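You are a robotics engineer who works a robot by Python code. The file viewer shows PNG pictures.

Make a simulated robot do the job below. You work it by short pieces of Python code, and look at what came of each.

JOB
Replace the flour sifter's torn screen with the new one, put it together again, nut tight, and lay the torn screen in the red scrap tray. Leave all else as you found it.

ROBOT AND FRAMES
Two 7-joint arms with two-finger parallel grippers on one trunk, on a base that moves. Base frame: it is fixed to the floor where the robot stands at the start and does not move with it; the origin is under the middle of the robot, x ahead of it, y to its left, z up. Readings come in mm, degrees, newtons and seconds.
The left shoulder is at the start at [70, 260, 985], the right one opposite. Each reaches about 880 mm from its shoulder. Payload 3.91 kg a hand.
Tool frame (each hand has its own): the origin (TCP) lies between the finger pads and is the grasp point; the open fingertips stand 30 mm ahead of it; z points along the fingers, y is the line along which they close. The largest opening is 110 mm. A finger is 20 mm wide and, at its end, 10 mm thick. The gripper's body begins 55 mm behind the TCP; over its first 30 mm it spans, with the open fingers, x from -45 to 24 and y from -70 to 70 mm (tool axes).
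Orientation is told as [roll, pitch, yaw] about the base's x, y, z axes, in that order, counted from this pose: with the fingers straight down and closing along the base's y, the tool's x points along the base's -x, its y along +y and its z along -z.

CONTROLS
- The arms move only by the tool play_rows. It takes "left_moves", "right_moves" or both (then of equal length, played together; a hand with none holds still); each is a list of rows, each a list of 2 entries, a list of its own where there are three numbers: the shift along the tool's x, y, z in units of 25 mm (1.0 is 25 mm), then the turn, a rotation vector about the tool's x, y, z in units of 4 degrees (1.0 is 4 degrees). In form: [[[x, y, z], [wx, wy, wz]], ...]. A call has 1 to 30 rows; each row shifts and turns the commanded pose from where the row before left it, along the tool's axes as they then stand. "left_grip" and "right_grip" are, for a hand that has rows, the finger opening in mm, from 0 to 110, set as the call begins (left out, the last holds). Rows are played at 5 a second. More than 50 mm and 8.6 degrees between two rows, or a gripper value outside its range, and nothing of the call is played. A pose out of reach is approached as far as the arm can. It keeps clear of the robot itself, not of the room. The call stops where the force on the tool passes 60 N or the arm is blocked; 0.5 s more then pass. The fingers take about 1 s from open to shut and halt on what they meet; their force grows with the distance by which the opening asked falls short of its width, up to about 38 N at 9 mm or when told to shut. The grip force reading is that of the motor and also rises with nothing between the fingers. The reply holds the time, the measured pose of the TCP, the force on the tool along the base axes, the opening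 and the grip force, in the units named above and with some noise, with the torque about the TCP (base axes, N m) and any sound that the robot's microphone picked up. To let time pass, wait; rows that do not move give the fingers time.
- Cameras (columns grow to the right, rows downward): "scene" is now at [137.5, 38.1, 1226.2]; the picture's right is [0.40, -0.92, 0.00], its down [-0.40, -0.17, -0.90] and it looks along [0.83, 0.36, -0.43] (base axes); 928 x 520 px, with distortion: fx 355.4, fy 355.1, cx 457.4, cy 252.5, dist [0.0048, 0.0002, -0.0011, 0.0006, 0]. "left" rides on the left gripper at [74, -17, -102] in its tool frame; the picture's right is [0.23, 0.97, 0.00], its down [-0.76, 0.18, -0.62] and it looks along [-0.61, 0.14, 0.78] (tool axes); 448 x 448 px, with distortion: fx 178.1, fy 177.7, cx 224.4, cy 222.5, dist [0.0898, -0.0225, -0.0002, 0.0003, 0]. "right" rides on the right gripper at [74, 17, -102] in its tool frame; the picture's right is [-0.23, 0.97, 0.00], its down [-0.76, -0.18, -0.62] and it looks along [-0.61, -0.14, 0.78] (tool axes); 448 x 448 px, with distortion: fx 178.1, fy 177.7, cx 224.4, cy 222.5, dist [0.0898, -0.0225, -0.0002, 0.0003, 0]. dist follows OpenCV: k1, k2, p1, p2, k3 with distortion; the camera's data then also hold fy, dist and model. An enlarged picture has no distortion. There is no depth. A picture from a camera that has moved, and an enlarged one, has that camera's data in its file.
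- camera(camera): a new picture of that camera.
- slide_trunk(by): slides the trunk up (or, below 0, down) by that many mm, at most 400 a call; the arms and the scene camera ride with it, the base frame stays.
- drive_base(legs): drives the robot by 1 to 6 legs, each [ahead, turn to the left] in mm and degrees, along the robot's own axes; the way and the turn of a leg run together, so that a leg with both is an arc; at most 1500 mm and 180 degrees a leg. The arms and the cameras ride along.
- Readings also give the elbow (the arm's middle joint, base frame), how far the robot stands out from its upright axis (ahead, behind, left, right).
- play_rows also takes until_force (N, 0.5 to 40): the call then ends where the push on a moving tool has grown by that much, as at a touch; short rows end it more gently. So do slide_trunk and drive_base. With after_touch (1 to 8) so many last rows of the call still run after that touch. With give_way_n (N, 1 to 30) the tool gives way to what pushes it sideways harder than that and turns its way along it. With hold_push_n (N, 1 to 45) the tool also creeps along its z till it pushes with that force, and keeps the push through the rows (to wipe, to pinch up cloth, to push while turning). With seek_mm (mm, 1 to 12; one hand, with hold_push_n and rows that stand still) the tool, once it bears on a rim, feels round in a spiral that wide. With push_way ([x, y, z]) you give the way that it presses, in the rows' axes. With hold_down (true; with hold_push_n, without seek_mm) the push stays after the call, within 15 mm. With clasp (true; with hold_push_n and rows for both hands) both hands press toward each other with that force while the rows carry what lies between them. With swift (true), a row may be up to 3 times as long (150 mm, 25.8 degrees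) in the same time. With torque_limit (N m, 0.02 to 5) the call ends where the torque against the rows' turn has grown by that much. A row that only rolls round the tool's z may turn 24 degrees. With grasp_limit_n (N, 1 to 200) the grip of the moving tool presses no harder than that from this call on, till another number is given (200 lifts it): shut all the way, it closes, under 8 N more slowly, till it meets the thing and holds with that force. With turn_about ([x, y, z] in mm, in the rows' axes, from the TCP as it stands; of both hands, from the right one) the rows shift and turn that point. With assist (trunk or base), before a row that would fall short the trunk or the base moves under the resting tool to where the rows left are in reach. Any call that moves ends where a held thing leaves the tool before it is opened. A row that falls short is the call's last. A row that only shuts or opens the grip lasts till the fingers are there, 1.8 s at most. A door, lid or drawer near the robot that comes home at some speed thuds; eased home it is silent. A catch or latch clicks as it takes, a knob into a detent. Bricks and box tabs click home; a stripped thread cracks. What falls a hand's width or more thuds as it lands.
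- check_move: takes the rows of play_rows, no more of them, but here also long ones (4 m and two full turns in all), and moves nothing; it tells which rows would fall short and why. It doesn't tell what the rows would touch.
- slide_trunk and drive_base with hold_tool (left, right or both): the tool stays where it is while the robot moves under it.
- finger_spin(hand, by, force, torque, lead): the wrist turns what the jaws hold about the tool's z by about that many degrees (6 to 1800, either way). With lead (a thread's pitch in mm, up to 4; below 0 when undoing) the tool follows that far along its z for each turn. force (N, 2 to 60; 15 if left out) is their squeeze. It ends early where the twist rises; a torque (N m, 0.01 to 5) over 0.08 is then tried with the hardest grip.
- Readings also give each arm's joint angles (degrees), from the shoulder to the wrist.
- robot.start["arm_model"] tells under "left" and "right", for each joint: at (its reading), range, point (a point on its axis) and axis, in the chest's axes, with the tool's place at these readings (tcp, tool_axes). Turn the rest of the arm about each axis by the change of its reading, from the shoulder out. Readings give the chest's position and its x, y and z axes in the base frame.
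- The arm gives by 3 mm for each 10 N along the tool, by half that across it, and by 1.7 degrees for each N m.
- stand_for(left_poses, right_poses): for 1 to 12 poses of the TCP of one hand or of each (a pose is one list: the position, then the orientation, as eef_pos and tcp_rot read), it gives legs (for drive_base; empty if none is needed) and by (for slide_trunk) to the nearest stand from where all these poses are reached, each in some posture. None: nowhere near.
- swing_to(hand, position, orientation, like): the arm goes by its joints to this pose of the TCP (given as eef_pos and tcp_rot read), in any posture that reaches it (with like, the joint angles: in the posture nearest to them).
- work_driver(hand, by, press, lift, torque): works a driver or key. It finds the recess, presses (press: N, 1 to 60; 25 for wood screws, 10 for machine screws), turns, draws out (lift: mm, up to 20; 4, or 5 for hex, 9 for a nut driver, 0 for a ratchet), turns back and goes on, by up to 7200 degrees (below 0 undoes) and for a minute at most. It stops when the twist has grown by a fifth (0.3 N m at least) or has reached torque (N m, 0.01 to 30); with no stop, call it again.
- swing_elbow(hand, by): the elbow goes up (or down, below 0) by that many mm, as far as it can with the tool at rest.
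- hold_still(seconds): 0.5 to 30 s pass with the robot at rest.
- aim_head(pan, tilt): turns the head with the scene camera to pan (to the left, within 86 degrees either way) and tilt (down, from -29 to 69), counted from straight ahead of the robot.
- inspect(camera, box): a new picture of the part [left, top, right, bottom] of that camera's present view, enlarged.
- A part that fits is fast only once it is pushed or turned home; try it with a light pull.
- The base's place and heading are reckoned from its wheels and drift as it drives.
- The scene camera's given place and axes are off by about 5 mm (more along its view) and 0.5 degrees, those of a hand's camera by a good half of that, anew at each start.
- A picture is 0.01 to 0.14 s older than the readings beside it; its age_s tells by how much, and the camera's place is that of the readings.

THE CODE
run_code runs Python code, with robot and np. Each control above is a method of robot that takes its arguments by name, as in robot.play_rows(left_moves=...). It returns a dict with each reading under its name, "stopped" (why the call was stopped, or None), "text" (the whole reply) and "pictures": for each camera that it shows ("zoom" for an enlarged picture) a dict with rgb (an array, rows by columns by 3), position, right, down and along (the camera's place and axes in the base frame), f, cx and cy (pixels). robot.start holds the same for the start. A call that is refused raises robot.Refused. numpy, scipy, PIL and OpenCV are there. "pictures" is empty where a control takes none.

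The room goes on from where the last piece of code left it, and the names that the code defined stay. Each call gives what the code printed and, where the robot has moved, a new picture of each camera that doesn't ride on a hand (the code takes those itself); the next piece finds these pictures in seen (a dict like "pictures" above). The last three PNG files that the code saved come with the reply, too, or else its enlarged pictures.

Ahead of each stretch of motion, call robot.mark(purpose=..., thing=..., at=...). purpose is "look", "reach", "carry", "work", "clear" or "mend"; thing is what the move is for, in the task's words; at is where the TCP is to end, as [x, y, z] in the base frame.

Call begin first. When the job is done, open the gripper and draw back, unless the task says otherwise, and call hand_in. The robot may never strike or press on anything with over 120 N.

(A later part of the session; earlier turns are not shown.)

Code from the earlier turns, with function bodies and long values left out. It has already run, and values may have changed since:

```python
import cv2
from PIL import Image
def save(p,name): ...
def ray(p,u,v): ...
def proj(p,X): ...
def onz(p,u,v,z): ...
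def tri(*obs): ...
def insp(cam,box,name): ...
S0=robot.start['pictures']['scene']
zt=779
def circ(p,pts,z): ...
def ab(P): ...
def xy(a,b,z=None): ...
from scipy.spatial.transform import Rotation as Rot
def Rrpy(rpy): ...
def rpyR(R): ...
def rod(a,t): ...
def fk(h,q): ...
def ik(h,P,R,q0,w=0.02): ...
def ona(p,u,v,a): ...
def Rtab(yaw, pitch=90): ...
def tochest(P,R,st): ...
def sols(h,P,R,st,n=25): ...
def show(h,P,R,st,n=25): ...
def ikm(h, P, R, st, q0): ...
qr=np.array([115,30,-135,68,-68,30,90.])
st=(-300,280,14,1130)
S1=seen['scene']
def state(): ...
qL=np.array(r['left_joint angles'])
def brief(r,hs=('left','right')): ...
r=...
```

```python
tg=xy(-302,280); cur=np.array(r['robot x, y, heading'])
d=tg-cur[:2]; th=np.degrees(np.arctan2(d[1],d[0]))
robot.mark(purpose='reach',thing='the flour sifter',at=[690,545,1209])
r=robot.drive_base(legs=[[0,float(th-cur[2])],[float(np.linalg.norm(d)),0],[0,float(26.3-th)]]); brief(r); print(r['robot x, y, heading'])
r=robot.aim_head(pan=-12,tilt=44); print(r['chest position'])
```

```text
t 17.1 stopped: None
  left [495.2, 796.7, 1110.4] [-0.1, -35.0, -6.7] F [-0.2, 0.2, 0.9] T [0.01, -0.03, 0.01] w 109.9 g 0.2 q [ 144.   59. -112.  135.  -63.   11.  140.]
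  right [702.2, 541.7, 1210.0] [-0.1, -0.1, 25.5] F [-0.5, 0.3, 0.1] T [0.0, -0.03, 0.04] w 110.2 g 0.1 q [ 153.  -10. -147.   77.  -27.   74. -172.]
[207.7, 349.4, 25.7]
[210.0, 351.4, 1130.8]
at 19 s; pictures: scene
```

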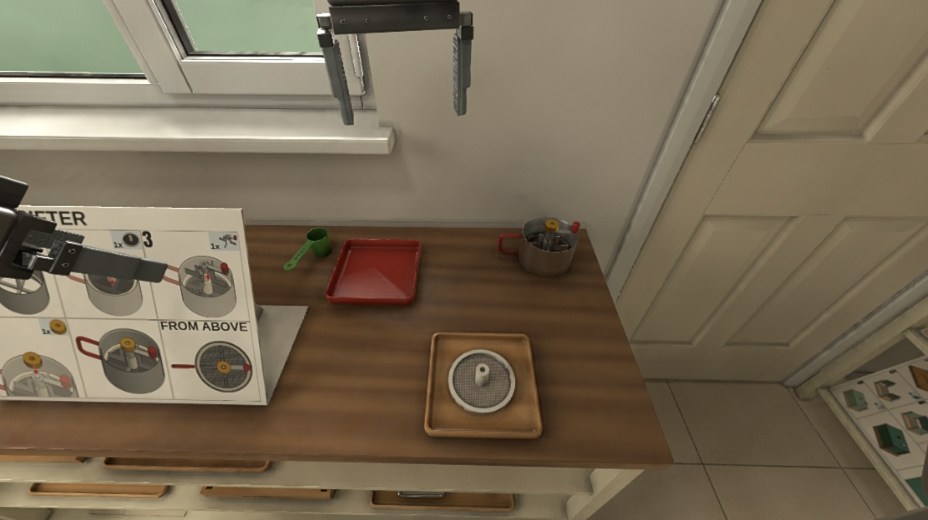

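```python
S2=seen['scene']
A_sif=insp('scene',[485,205,605,285],'a.png')
A_scr=insp('scene',[420,335,545,425],'b.png')
R2=robot.camera(camera='right')['pictures']['right']; L2=robot.camera(camera='left')['pictures']['left']
Image.fromarray(np.hstack([L2['rgb'],R2['rgb']])).resize((1792,896),Image.LANCZOS).save('hands.png')
print([ab(onz(S2,u,v,zt)) for u,v in [(671,462),(586,228),(0,449),(265,404)]])
```

```text
[array([  3.6,  -6.8, 779. ]), array([518.7, -10.2, 779. ]), array([  1.2, 956.7, 779. ]), array([ 72.8, 601.9, 779. ])]
at 19 s; pictures: a.png, b.png, hands.png
```

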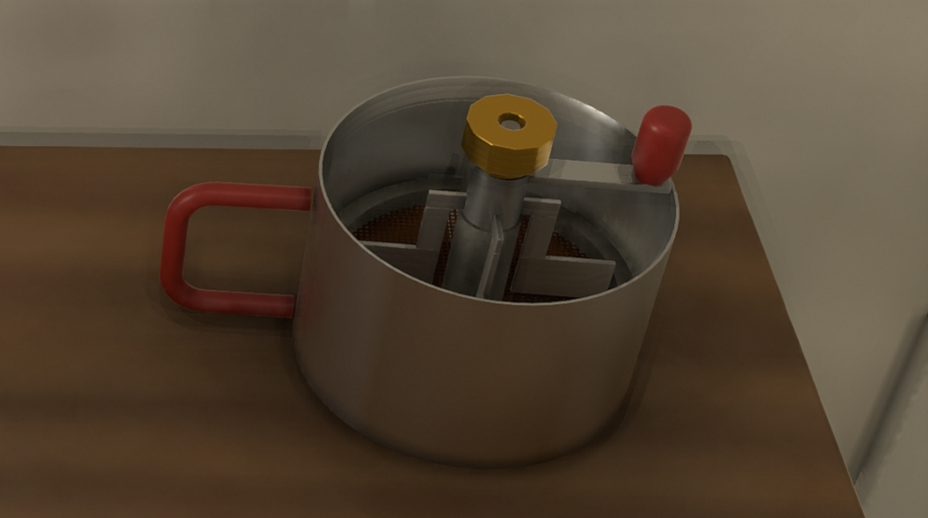

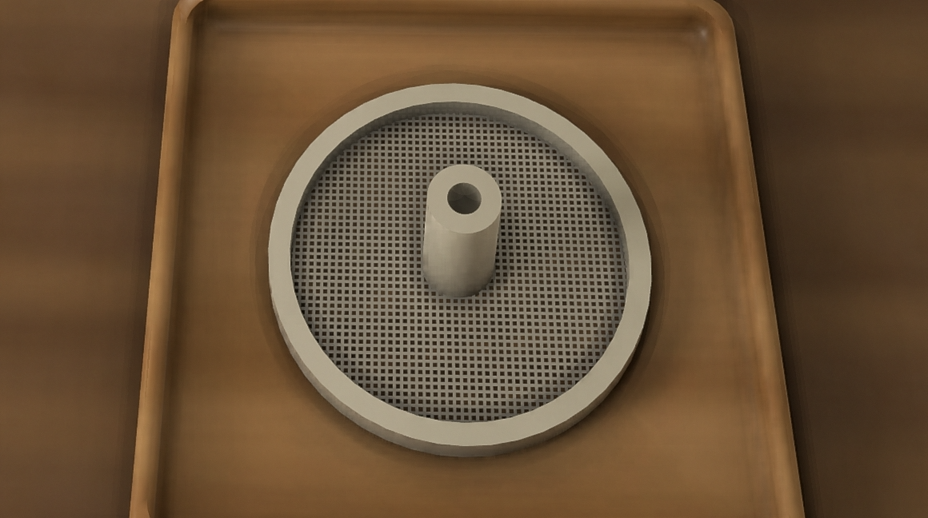

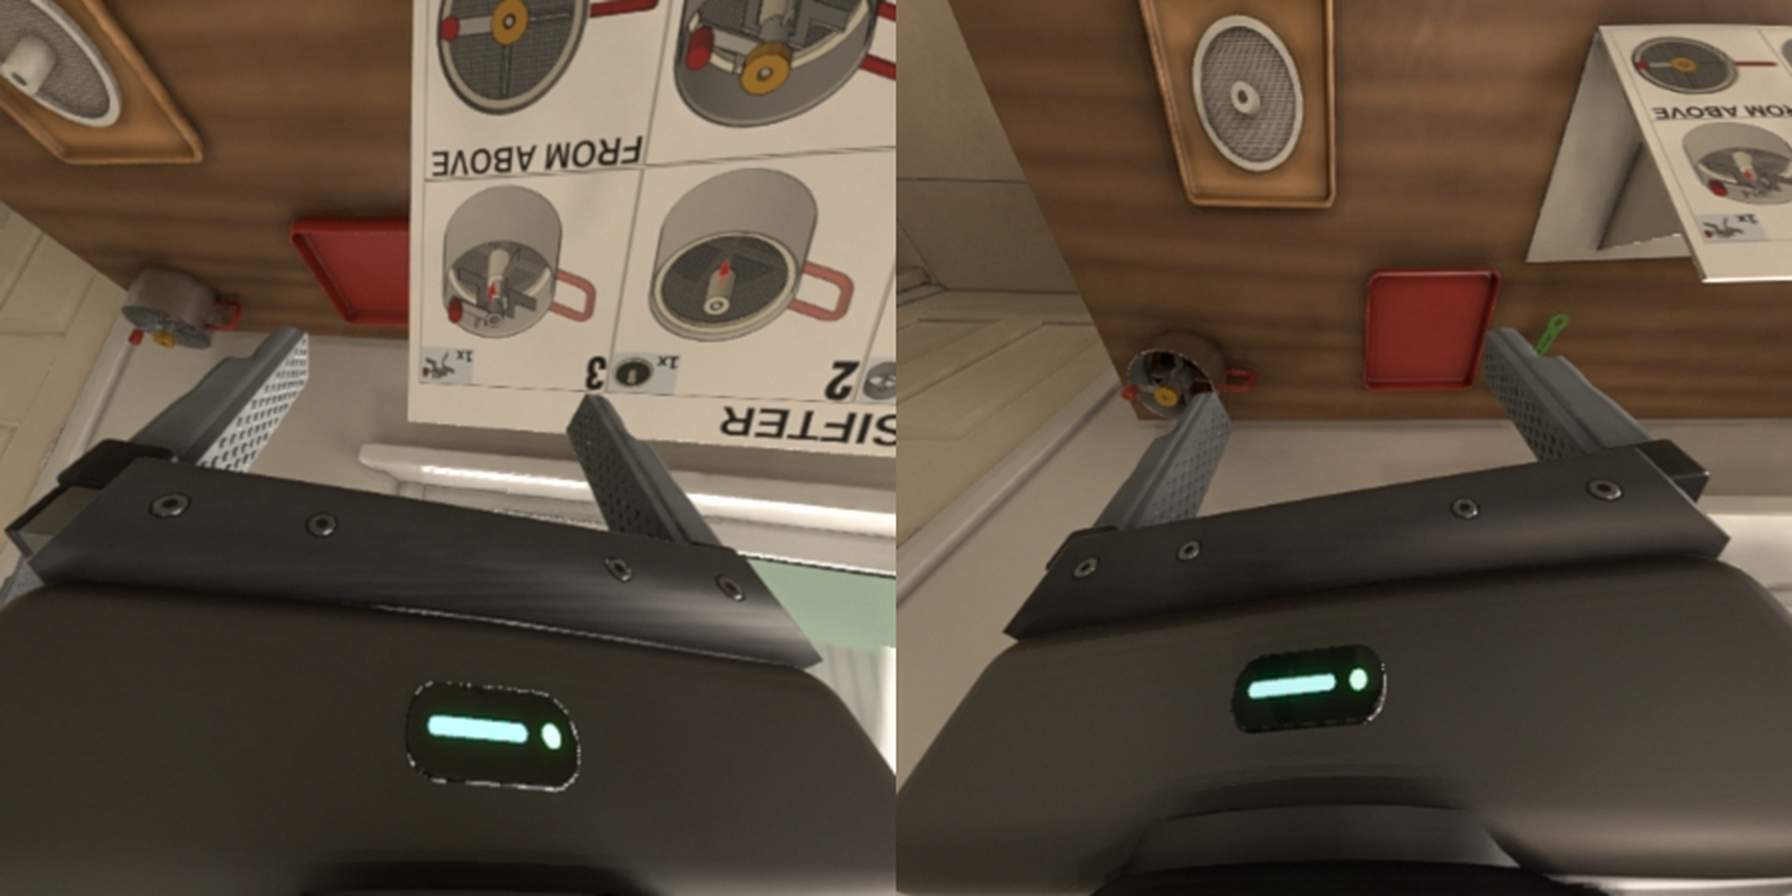

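```python
B_sif=insp('right',[107,153,183,229],'a.png')
C_sif=insp('left',[52,118,128,194],'b.png')
B_scr=insp('right',[130,0,225,95],'c.png')
Image.fromarray(np.hstack([B_sif['rgb'],C_sif['rgb']])).resize((1792,896),Image.LANCZOS).save('a.png')
import os; os.remove('b.png')
```

```text
at 19 s; pictures: c.png, a.png
```

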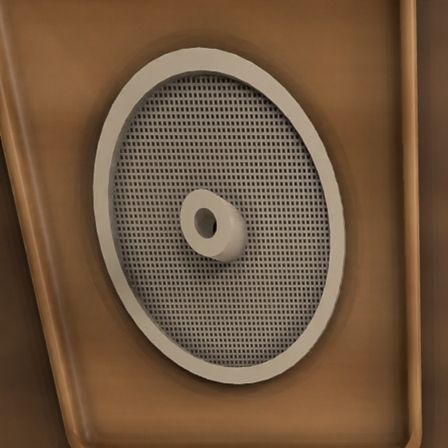

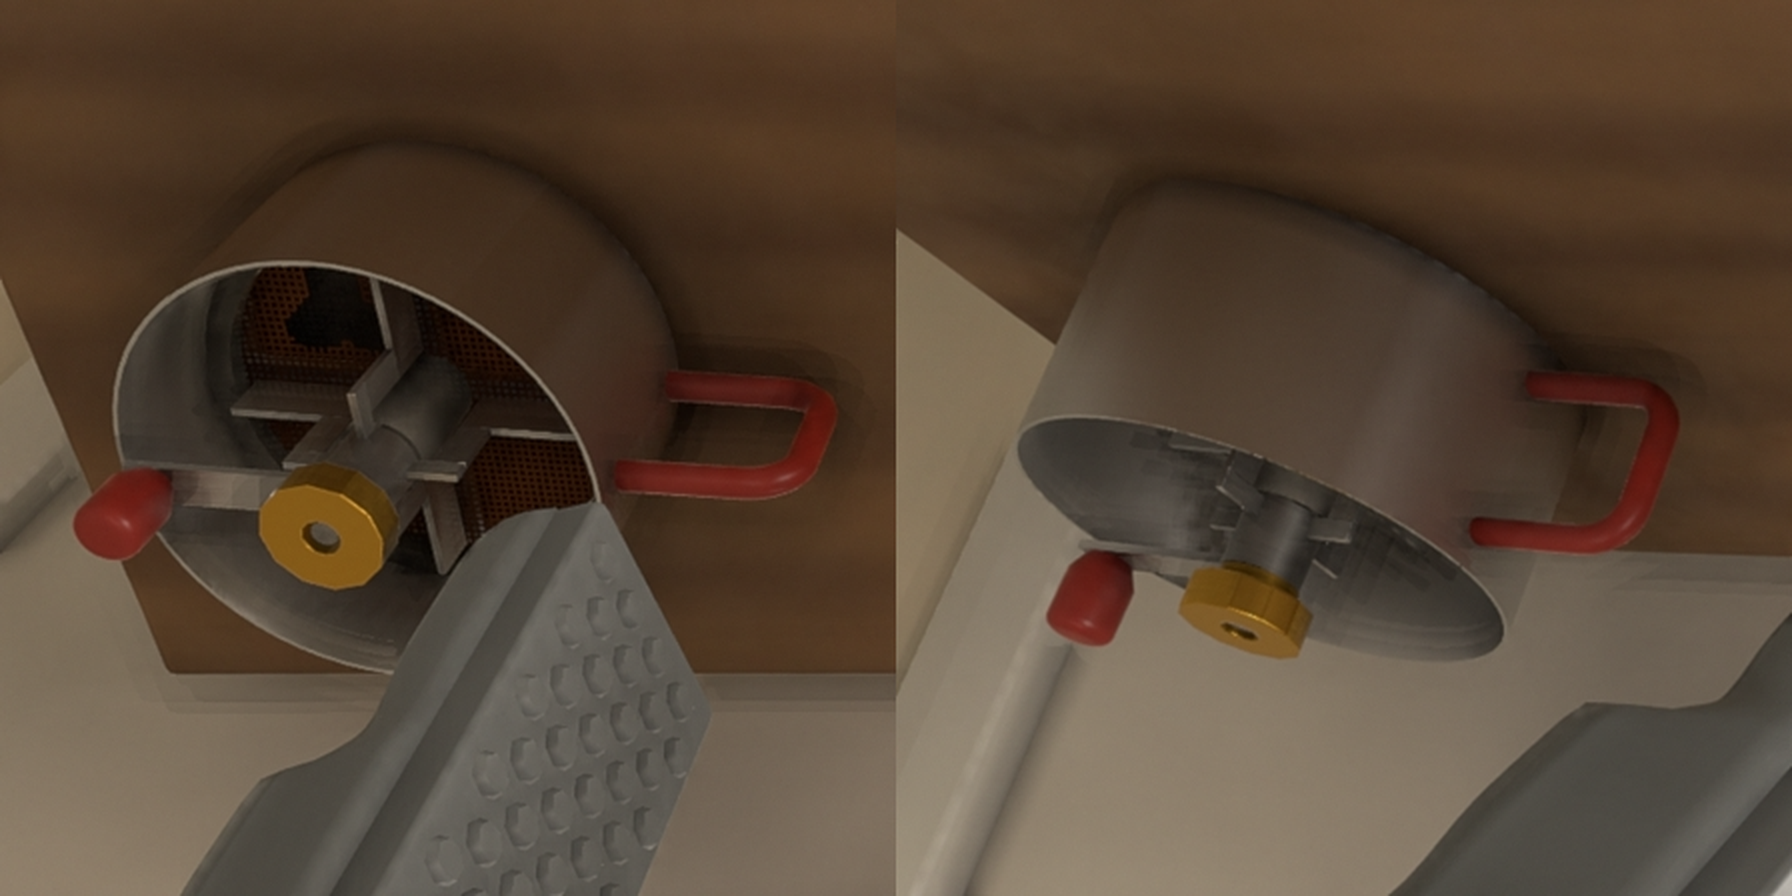

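```python
def T3(a,b,c):
    X,e=tri((A_sif,*a),(B_sif,b[0]/2,b[1]/2),(C_sif,(c[0]-896)/2,c[1]/2)); return ab(X),e
print('nut top',T3((512,121),(322,536),(1239,631)))
print('knob top',T3((668,116),(110,528),(1080,630)))
print('bar mid',T3((174,250),(811,440),(1648,470)))
print('top root',T3((311,199),(617,475),(1472,531)))
print('bot root',T3((294,306),(668,385),(1527,385)))
X,e=tri((A_scr,463.5,198),(B_scr,205,222)); print('new hub',ab(X),e)
for z in (848,853,858): 
    c,R,s=circ(A_sif,[(320,165),(679,210),(500,302),(390,268),(620,287),(465,77),(370,98),(560,93)],z); c2,R2_,s2=circ(B_sif,[(57,205),(75,152),(150,131),(245,170),(296,240),(100,285),(170,330)],z); print(z,ab(np.r_[c,z]),R,s,ab(np.r_[c2,z]),R2_,s2)
for z in (879,884): print('nut',circ(A_sif,[(467,117),(557,127),(511,95),(511,149)],z), ab(onz(A_sif,512,121,z)))
for z in (790,):
    c,R,s=circ(A_scr,[(268,250),(652,262),(455,84),(460,445),(330,125),(590,395)],z); print('screen',ab(np.r_[c,z]),R,s, circ(A_scr,[(427,198),(502,198),(464,164),(464,232)],821), circ(A_scr,[(447,198),(480,198),(463.5,183),(463.5,214)],821))
```

```text
nut top (array([412.9, 110.9, 879.2]), [2.67, 3.42, 1.81])
knob top (array([409.4,  63.8, 883.3]), [2.8, 3.74, 1.45])
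bar mid (array([419.7, 212.4, 817.8]), [3.78, 3.45, 2.44])
top root (array([415.7, 169.6, 843.3]), [2.81, 3.72, 1.89])
bot root (array([415.7, 169.5, 794.6]), [3.05, 3.94, 2.01])
new hub [117.9 259.8 817.8] [1.68, 1.68]
848 [416.  107.1 848. ] 57.2 0.49 [415.9 111.  848. ] 56.9 1.0
853 [410.2 109.  853. ] 56.7 0.49 [413.1 113.7 853. ] 56.3 0.99
858 [404.4 110.9 858. ] 56.1 0.48 [410.2 116.3 858. ] 55.7 0.98
nut (array([933. , 333.9]), np.float64(13.9), np.float64(0.15)) [411.  108.8 879. ]
nut (array([926.6, 334.5]), np.float64(13.7), np.float64(0.15)) [404.9 110.8 884. ]
screen [116.8 258.3 790. ] 54.0 0.61 (array([614.2, 417.1]), np.float64(10.2), np.float64(0.13)) (array([613.9, 417.3]), np.float64(4.5), np.float64(0.02))
at 19 s; pictures: none, as the robot has not moved
```

```python
def chest(r): return np.array(r['chest position']),np.array(r['chest axes']).T
def pose(r,h): return np.array(r[h+'_eef_pos'],float),Rrpy(r[h+'_tcp_rot'])
def stand(r):
    o,Rc=chest(r); a=ab(o); return (a[0],a[1],np.degrees(np.arctan2(Rc[1,0],Rc[0,0]))-12.3,a[2])
st=stand(r); print(st)
o,Rc=chest(r)
qR=np.array(r['right_joint angles'])
Ph=xy(400,111,975); Rh=Rtab(15)
qh,e,m=ikm('right',Ph,Rh,st,qr+[0,0,0,0,0,0,40]); print(qh,e,m)
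for s in np.linspace(0,1,11):
    p,R,pts=fk('right',qR+(qh-qR)*s); print(ab(o+Rc@p).round(),'cam',ab(o+Rc@(p+R@[86,20,-118])).round(),'elbow',ab(o+Rc@pts[3]).round())
def path(P0,R0,wps,step=30,rstep=6.5,ease=True):
    # smooth path through waypoints [(P,R),...]; returns list of poses
    from scipy.interpolate import PchipInterpolator
    from scipy.spatial.transform import Slerp
    Ps=[np.array(P0,float)]+[np.array(w[0],float) for w in wps]; Rs=[R0]+[w[1] for w in wps]
    L=[0]
    for i in range(1,len(Ps)):
        L.append(L[-1]+max(np.linalg.norm(Ps[i]-Ps[i-1])/step,np.degrees(Rot.from_matrix(Rs[i]@Rs[i-1].T).magnitude())/rstep,1e-3))
    L=np.array(L); f=PchipInterpolator(L,np.array(Ps)); sl=Slerp(L,Rot.from_matrix(np.array(Rs)))
    n=max(1,int(np.ceil(L[-1]))+(1 if ease and L[-1]>1.5 else 0))
    w=np.ones(n)
    if ease and n>=3: w[0]=0.6; w[-1]=0.45
    ts=np.minimum(np.cumsum(w)/w.sum()*L[-1],L[-1])
    return [(f(t),sl(t).as_matrix()) for t in ts]
def rows_of(P0,R0,poses):
    rows=[]; P,R=np.array(P0,float),R0
    for Pn,Rn in poses:
        rows.append([list(map(float,R.T@(Pn-P)/25)),list(map(float,np.degrees(Rot.from_matrix(R.T@Rn).as_rotvec())/4))]); P,R=Pn,Rn
    return rows
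RL=Rtab(-45,25); bar=xy(419,212,821)
PL,RL0=pose(r,'left')
wl=[(xy(125,420,1030),Rtab(-35,42)),(xy(270,320,920),Rtab(-43,30)),(bar-85*RL[:,2],RL)]
pl=path(PL,RL0,wl,step=35); q=np.array(r['left_joint angles']); print(len(pl))
for P,R in pl[::2]+pl[-1:]:
    q,e,m=ikm('left',P,R,st,q); pts=fk('left',q)[2]; print(ab(P).round(),q.round(),round(m),'elbow',ab(o+Rc@pts[3]).round(),'j5',ab(o+Rc@pts[4]).round())
print(robot.check_move(left_moves=rows_of(PL,RL0,pl))['text'])
```

```text
(np.float64(-292.0460995216359), np.float64(280.0429177004816), np.float64(13.191425551029418), np.float64(1130.8))
[ 117.4   22.7 -132.7   68.7  -69.8   34.5  130.8] 0.0078099169854774185 14.175765764560182
[ 229.  362. 1210.] cam [ 140.  362. 1328.] elbow [   3.  163. 1449.]
[ 255.  353. 1196.] cam [ 182.  397. 1317.] elbow [  28.  148. 1440.]
[ 280.  340. 1181.] cam [ 249.  411. 1306.] elbow [  52.  133. 1429.]
[ 305.  324. 1163.] cam [ 327.  393. 1291.] elbow [  75.  117. 1416.]
[ 329.  304. 1142.] cam [ 394.  340. 1269.] elbow [  97.  101. 1400.]
[ 350.  280. 1119.] cam [ 433.  265. 1239.] elbow [ 116.   84. 1383.]
[ 368.  252. 1093.] cam [ 436.  186. 1206.] elbow [ 134.   67. 1364.]
[ 383.  221. 1065.] cam [ 408.  124. 1173.] elbow [ 150.   50. 1344.]
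[ 394.  187. 1036.] cam [ 364.   92. 1144.] elbow [ 163.   32. 1322.]
[ 400.  150. 1006.] cam [ 327.   91. 1119.] elbow [ 174.   14. 1300.]
[400. 111. 975.] cam [ 312.  108. 1093.] elbow [ 183.   -5. 1277.]
18
[  79.  631. 1106.] [ 148.   56. -118.  138.  -57.    9.  144.] 6 elbow [-217.  870. 1323.] j5 [ -77.  682. 1316.]
[  81.  555. 1088.] [ 156.   39. -136.  144.  -33.   -4.  151.] 0 elbow [-190.  799. 1401.] j5 [ -67.  629. 1297.]
[  94.  489. 1066.] [ 155.   21. -147.  144.  -11.  -16.  151.] 0 elbow [-140.  703. 1447.] j5 [ -40.  581. 1274.]
[ 115.  436. 1040.] [ 138.   21. -127.  143.  -27.  -27.  154.] 1 elbow [ -59.  719. 1386.] j5 [ -15.  541. 1241.]
[ 147.  397. 1011.] [ 127.   18. -124.  137.  -25.  -34.  146.] 7 elbow [  -7.  708. 1337.] j5 [  22.  520. 1200.]
[195. 363. 973.] [ 111.   18. -117.  126.  -24.  -36.  131.] 18 elbow [  37.  717. 1248.] j5 [  72.  510. 1144.]
[249. 332. 934.] [ 101.   14. -118.  112.  -12.  -33.  115.] 29 elbow [  60.  700. 1189.] j5 [ 120.  500. 1083.]
[301. 302. 899.] [  94.    9. -119.   98.   -4.  -27.  106.] 28 elbow [  77.  668. 1141.] j5 [ 162.  480. 1030.]
[353. 273. 865.] [  87.    3. -119.   80.    2.  -18.  101.] 26 elbow [  87.  625. 1096.] j5 [202. 455. 983.]
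[365. 266. 857.] [  84.    2. -116.   76.    1.  -15.   98.] 25 elbow [  86.  618. 1077.] j5 [210. 450. 971.]
left hand would fall short: row 4 (row 4: joint 3, 4 at its end (1 is at the shoulder); short by 25.0 mm and 2.0 degrees; another posture of the arm reaches the last pose; with assist the robot looks for a place from which the rows are in reach)
at 19 s; pictures: scene
```

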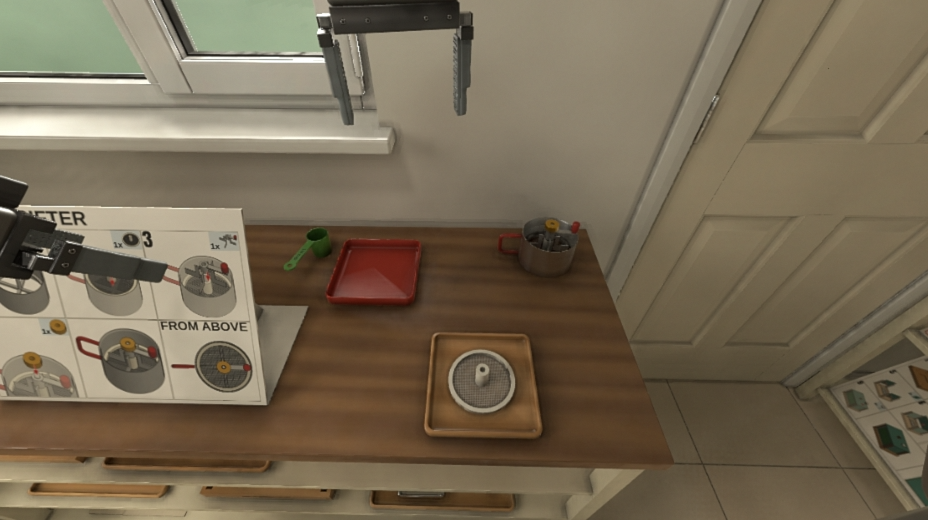

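```python
robot.mark(purpose='reach',thing='the nut',at=list(map(float,Ph)))
r=robot.swing_to(hand='right',position=list(map(float,Ph)),orientation=list(map(float,rpyR(Rh))),like=list(map(float,qh))); brief(r)
PL,RL0=pose(r,'left')
wl=[(xy(135,530,1085),Rtab(-25,50)),(xy(215,400,1000),Rtab(-35,38)),(xy(290,320,920),Rtab(-43,29)),(bar-85*RL[:,2],RL)]
pl=path(PL,RL0,wl,step=35)
print(robot.check_move(left_moves=rows_of(PL,RL0,pl))['text'])
R3=robot.camera(camera='right')['pictures']['right']
u,v=proj(R3,xy(413,111,870))[0]; print(u,v)
D_sif=insp('right',[int(u-60),int(v-60),int(u+80),int(v+80)],'a.png')
Image.fromarray(np.hstack([R3['rgb'],D_sif['rgb']])).resize((1792,896),Image.LANCZOS).save('a.png')
```

```text
t 25.2 stopped: None
  left [494.9, 796.7, 1110.5] [-0.1, -35.0, -6.7] F [0.0, 0.1, -0.7] T [-0.03, 0.01, -0.01] w 109.9 g 0.0 q [ 144.   59. -112.  135.  -63.   12.  140.]
  right [922.7, 332.9, 975.1] [0.2, -0.1, 27.2] F [0.6, 0.3, -0.2] T [0.0, 0.0, 0.02] w 110.2 g 0.0 q [ 118.   23. -133.   69.  -69.   35.  131.]
every row is in reach
223.53434462534713 173.1102396635995
at 25 s; pictures: scene, a.png
```

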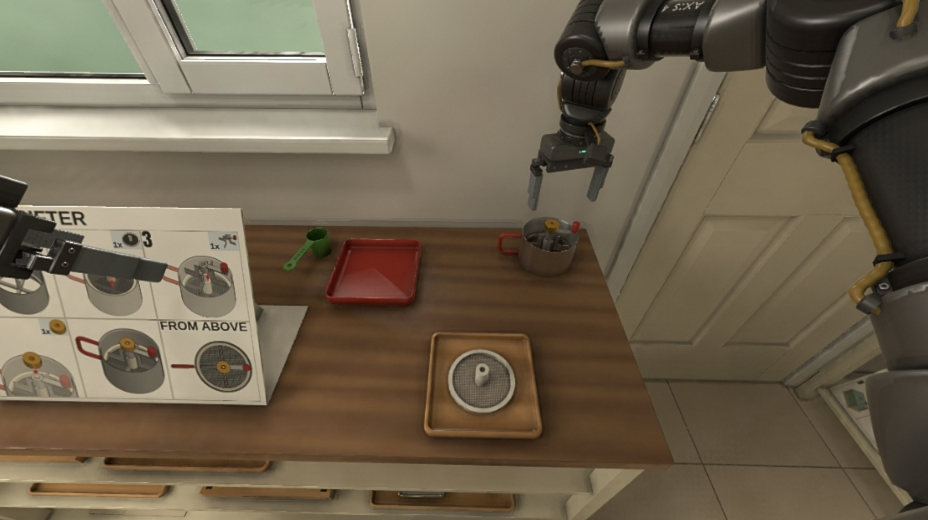

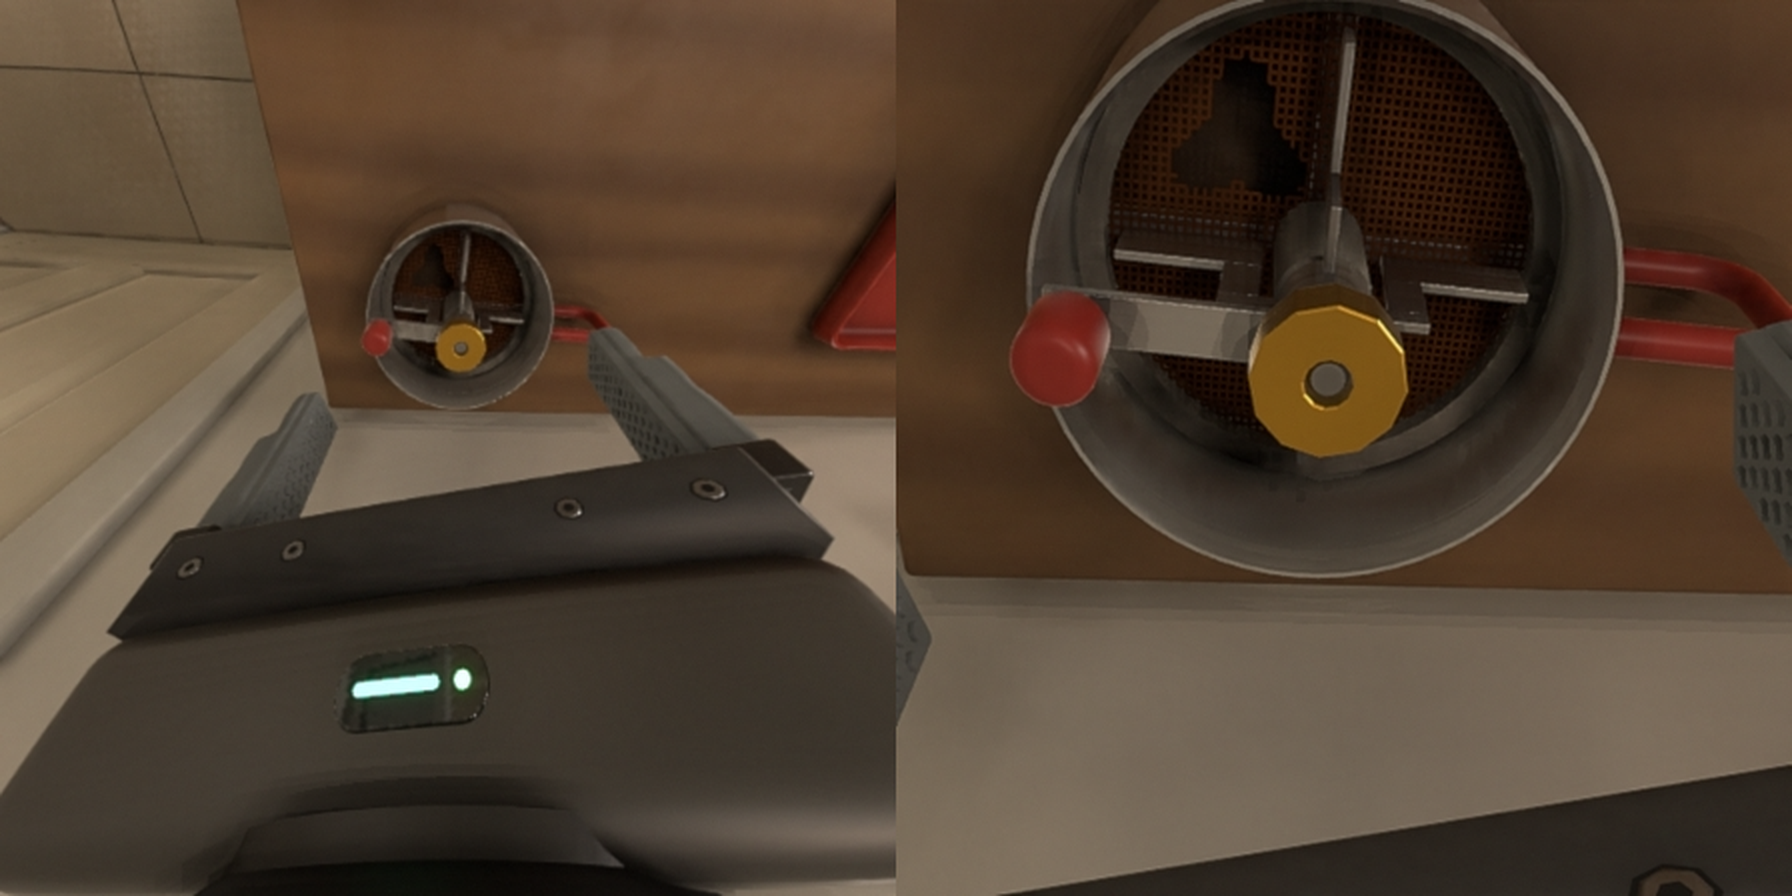

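```python
X,e=tri((D_sif,(1327-896)/2,385/2),(A_sif,512,121),(B_sif,161,268),(C_sif,(1239-896)/2,631/2)); print('nut',ab(X),e, ab(onz(D_sif,(1327-896)/2,385/2,879)))
robot.mark(purpose='reach',thing="the flour sifter's handle",at=list(map(float,bar-18*RL[:,2])))
r=robot.play_rows(left_moves=rows_of(PL,RL0,pl),left_grip=34); brief(r); print(ab(r['left_elbow']))
L3=robot.camera(camera='left')['pictures']['left']
u,v=proj(L3,xy(416,160,830))[0]; print(u,v)
E_sif=insp('left',[max(0,int(u-100)),max(0,int(v-100)),int(u+100),int(v+100)],'a.png')
Image.fromarray(np.hstack([L3['rgb'],E_sif['rgb']])).resize((1792,896),Image.LANCZOS).save('a.png')
```

```text
nut [409. 115. 883.] [3.26, 5.38, 2.76, 0.19] [410.7 118.5 879. ]
t 29.2 stopped: None
  left [854.6, 479.8, 855.3] [-0.2, -65.1, -32.3] F [0.1, -0.6, -0.5] T [-0.01, 0.01, 0.0] w 33.8 g 0.0 q [  80.    3. -111.   74.   -1.  -15.   93.]
  right [923.0, 333.2, 974.9] [0.2, -0.2, 27.3] F [0.3, -0.4, 0.2] T [0.0, 0.01, 0.01] w 110.2 g 0.1 q [ 116.   23. -132.   69.  -69.   34.  132.]
  > left joints allow a turn about the tool's z of: [290.0, -150.0]
[  80.8  621.1 1061.9]
186.65868859564318 169.4912964616137
at 29 s; pictures: scene, a.png
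```

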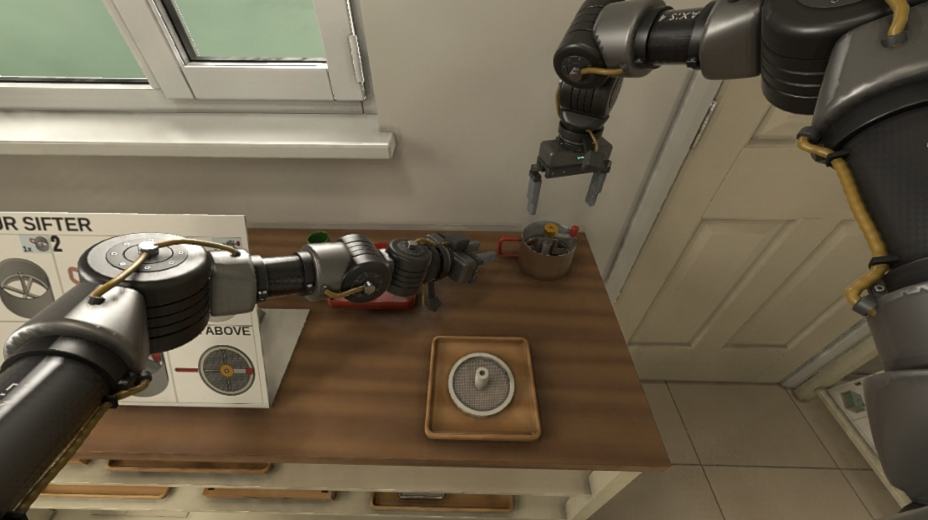

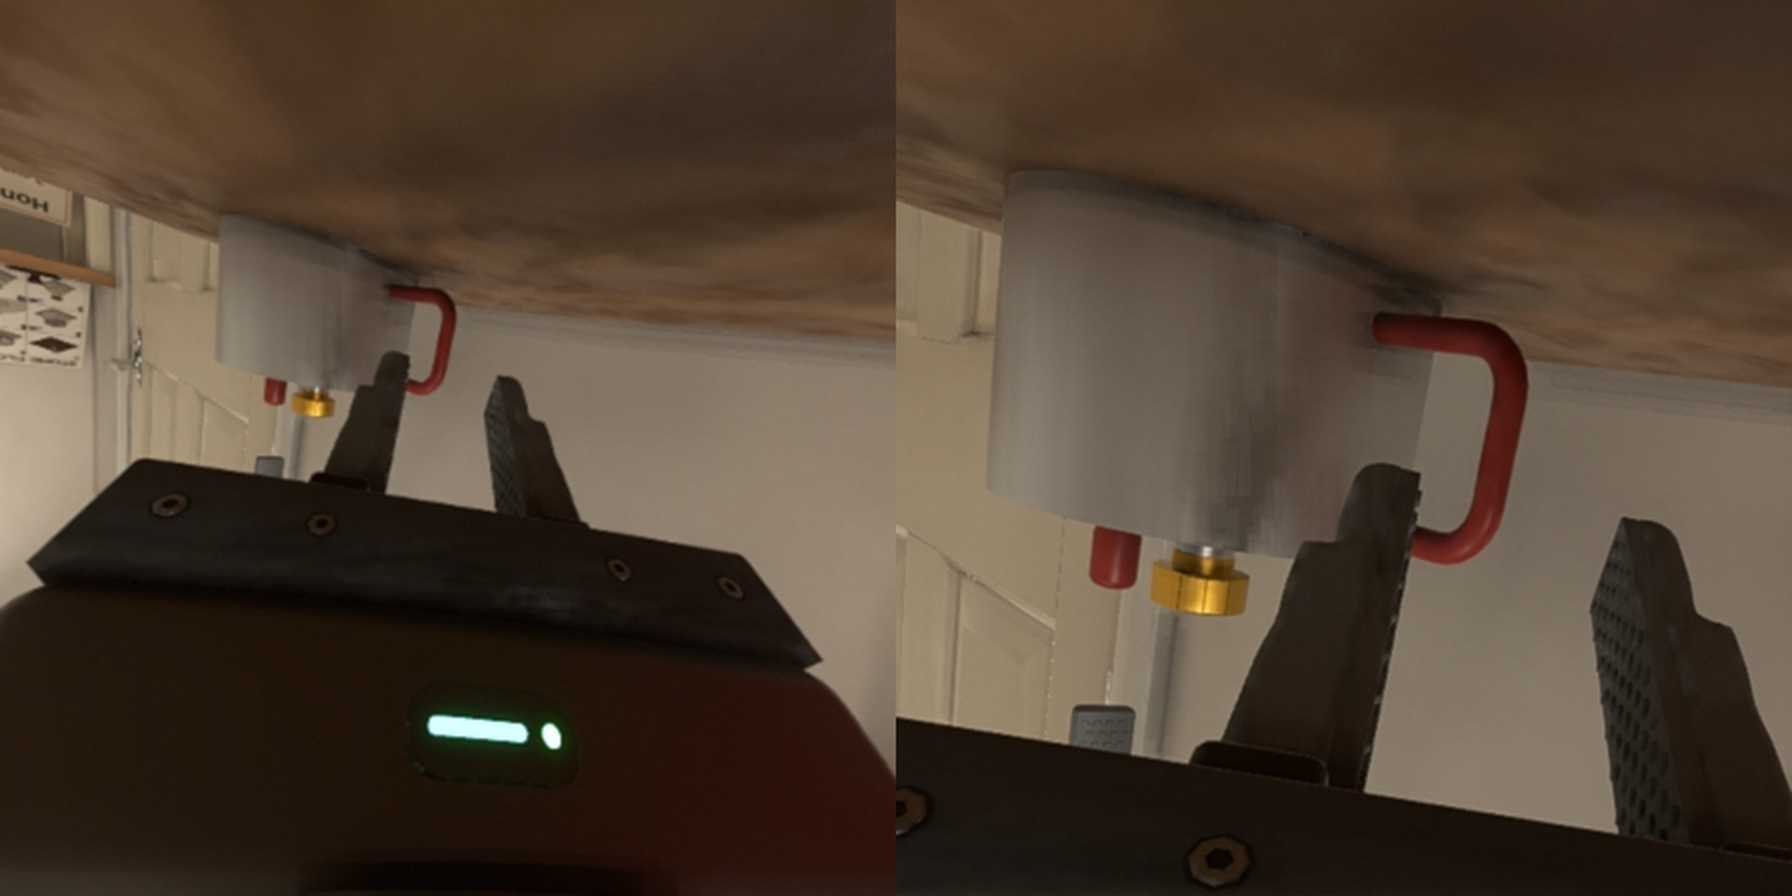

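```python
def z2(u,v): return ((u-896)/2,v/2)
print('nut',[ (ab(X),e) for X,e in [tri((D_sif,*z2(1327,385)),(E_sif,*z2(1197,607)))]])
print('nut low edge',ab(ona(E_sif,*z2(1200,572),411)),ab(ona(E_sif,*z2(1203,550),411)))
print('bar',[(ab(X),e) for X,e in [tri((E_sif,*z2(1503,440)),(A_sif,174,250),(B_sif,811/2,440/2))]])
print('roots',[(ab(X),e) for X,e in [tri((E_sif,*z2(1376,327)),(D_sif,*z2(1622,266)))]], ab(onz(D_sif,*z2(1618,338),843)),ab(onz(D_sif,*z2(1725,347),843)),ab(onz(D_sif,*z2(1700,272),795)))
PL,RL0=pose(r,'left')
# where do the left finger's tip corners project?
w=r['left_grip_width']/2
for y in (-w,w):
    print(y,[ (proj(E_sif,PL+RL0@[x,y,30])[0]*2+[896,0]).round() for x in (10,-10)])
PR,RR0=pose(r,'right'); w=r['right_grip_width']/2
R3=robot.camera(camera='right')['pictures']['right']
for y in (-w,w):
    print(y,[ (proj(R3,PR+RR0@[x,y,30])[0]*2).round() for x in (10,-10)])
F1=insp('right',[120,185,195,260],'a.png'); F2=insp('right',[280,150,355,225],'a.png')
ims=[]
for F in (F1,F2):
    im=cv2.resize(F['rgb'],None,fx=2,fy=2,interpolation=cv2.INTER_CUBIC)
    for y in (-w,w):
        for x in (10,-10):
            for z in (30,0):
                u,v=proj(F,PR+RR0@[x,y,z])[0]*2; cv2.circle(im,(int(u),int(v)),3,(0,255,0),-1)
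    ims.append(im)
Image.fromarray(np.hstack(ims)).save('a.png')
```

```text
nut [(array([407. , 118.2, 888.1]), [0.35, 0.35])]
nut low edge [411.  111.6 878.7] [411.  111.7 871.8]
bar [(array([417.5, 214.1, 821. ]), [2.88, 5.33, 3.02])]
roots [(array([407.4, 185.6, 806.3]), [5.0, 5.0])] [414.5 180.3 843. ] [415.8 203.  843. ] [416.3 211.5 795. ]
-16.9 [array([1419.,  469.]), array([1401.,  568.])]
16.9 [array([1610.,  510.]), array([1578.,  603.])]
-55.1 [array([314., 397.]), array([334., 434.])]
55.1 [array([583., 339.]), array([583., 385.])]
at 29 s; pictures: a.png
```

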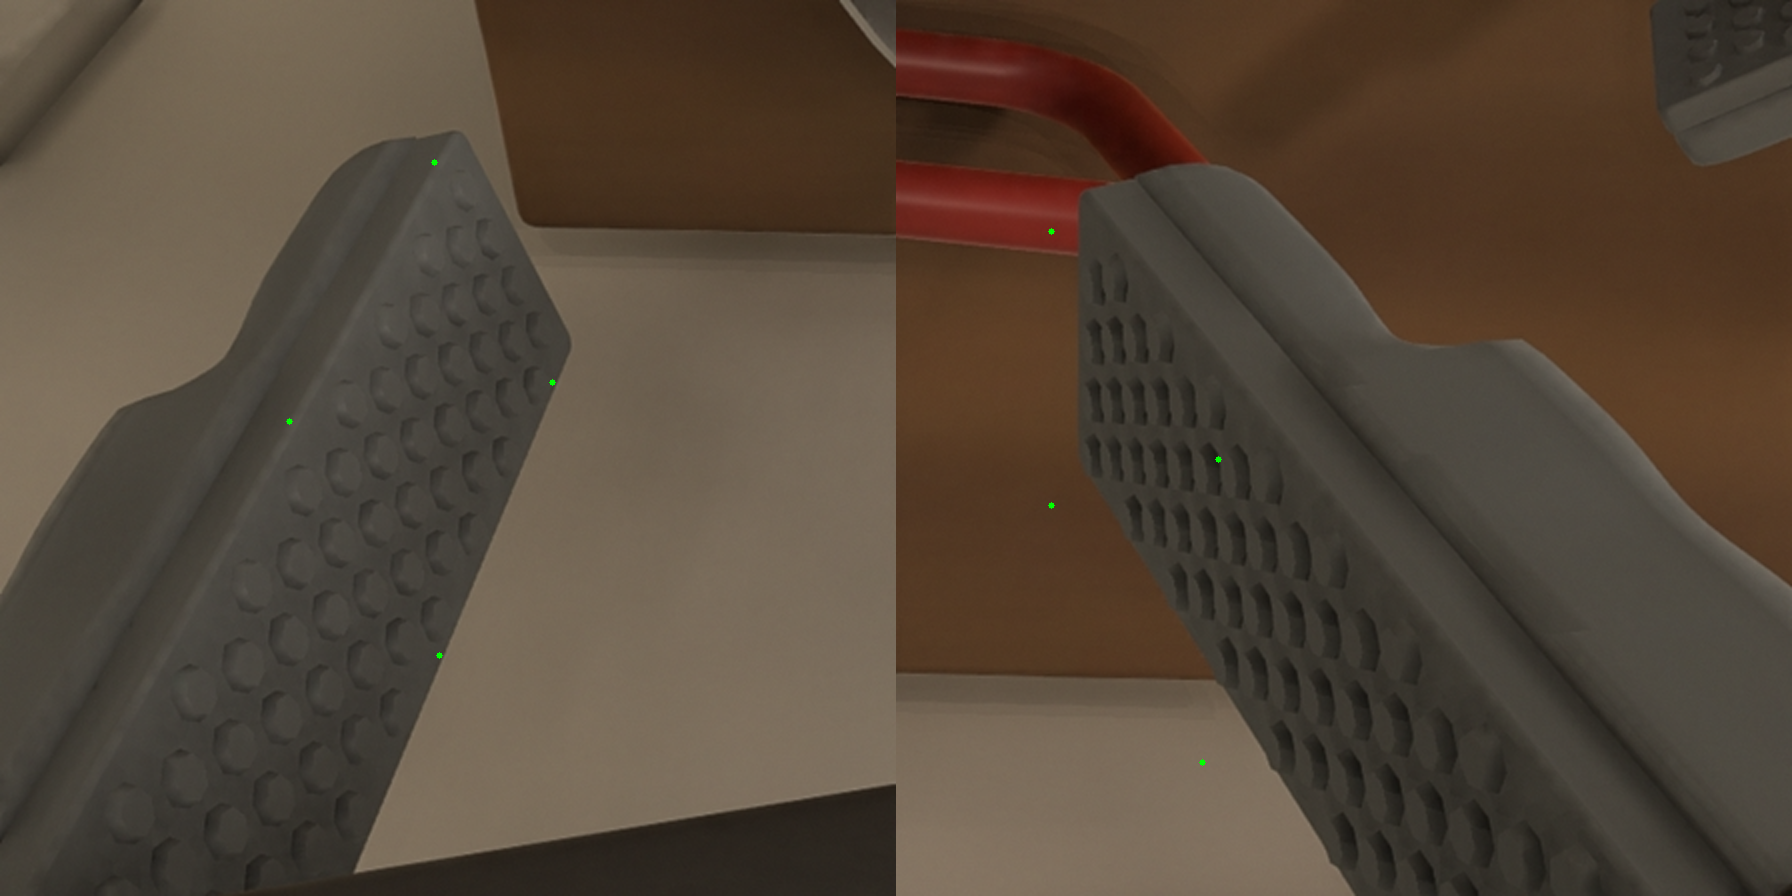

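```python
def grid(ps,name,scale=2):
    ims=[cv2.resize(p['rgb'],None,fx=scale,fy=scale,interpolation=cv2.INTER_CUBIC) for p in ps]
    Image.fromarray(np.hstack(ims)).save(name)
def zoom(cam,u,v,h):
    W,H=(928,520) if cam=='scene' else (448,448)
    hw=h*W/H
    l=int(round(min(max(u-hw,0),W-2*hw))); t=int(round(min(max(v-h,0),H-2*h)))
    return robot.inspect(camera=cam,box=[l,t,int(l+2*hw),int(t+2*h)])['pictures']['zoom']
def bright(p,g=0.6):
    q=dict(p); q['rgb']=(255*(p['rgb']/255.)**g).astype(np.uint8); return q
G1=zoom('left',225,200,38); G2=zoom('left',150,205,38)
grid([bright(G1),bright(G2)],'a.png')
G3=zoom('right',222,165,38); G4=zoom('right',365,150,38)
grid([bright(G3),bright(G4)],'b.png')
G5=zoom('scene',545,225,44); save(bright(G5,0.8),'c.png')
rG=robot.camera(camera='left'); brief(rG)
```

```text
Traceback (most recent call last):
  File "code22", line 16, in <module>
    rG=robot.camera(camera='left'); brief(rG)
                                    ~~~~~^^^^
  File "code13", line 2, in brief
    print('t',r['time_s'],'stopped:',r['stopped'])
              ~^^^^^^^^^^
KeyError: 'time_s'
at 29 s; pictures: a.png, b.png, c.png
```

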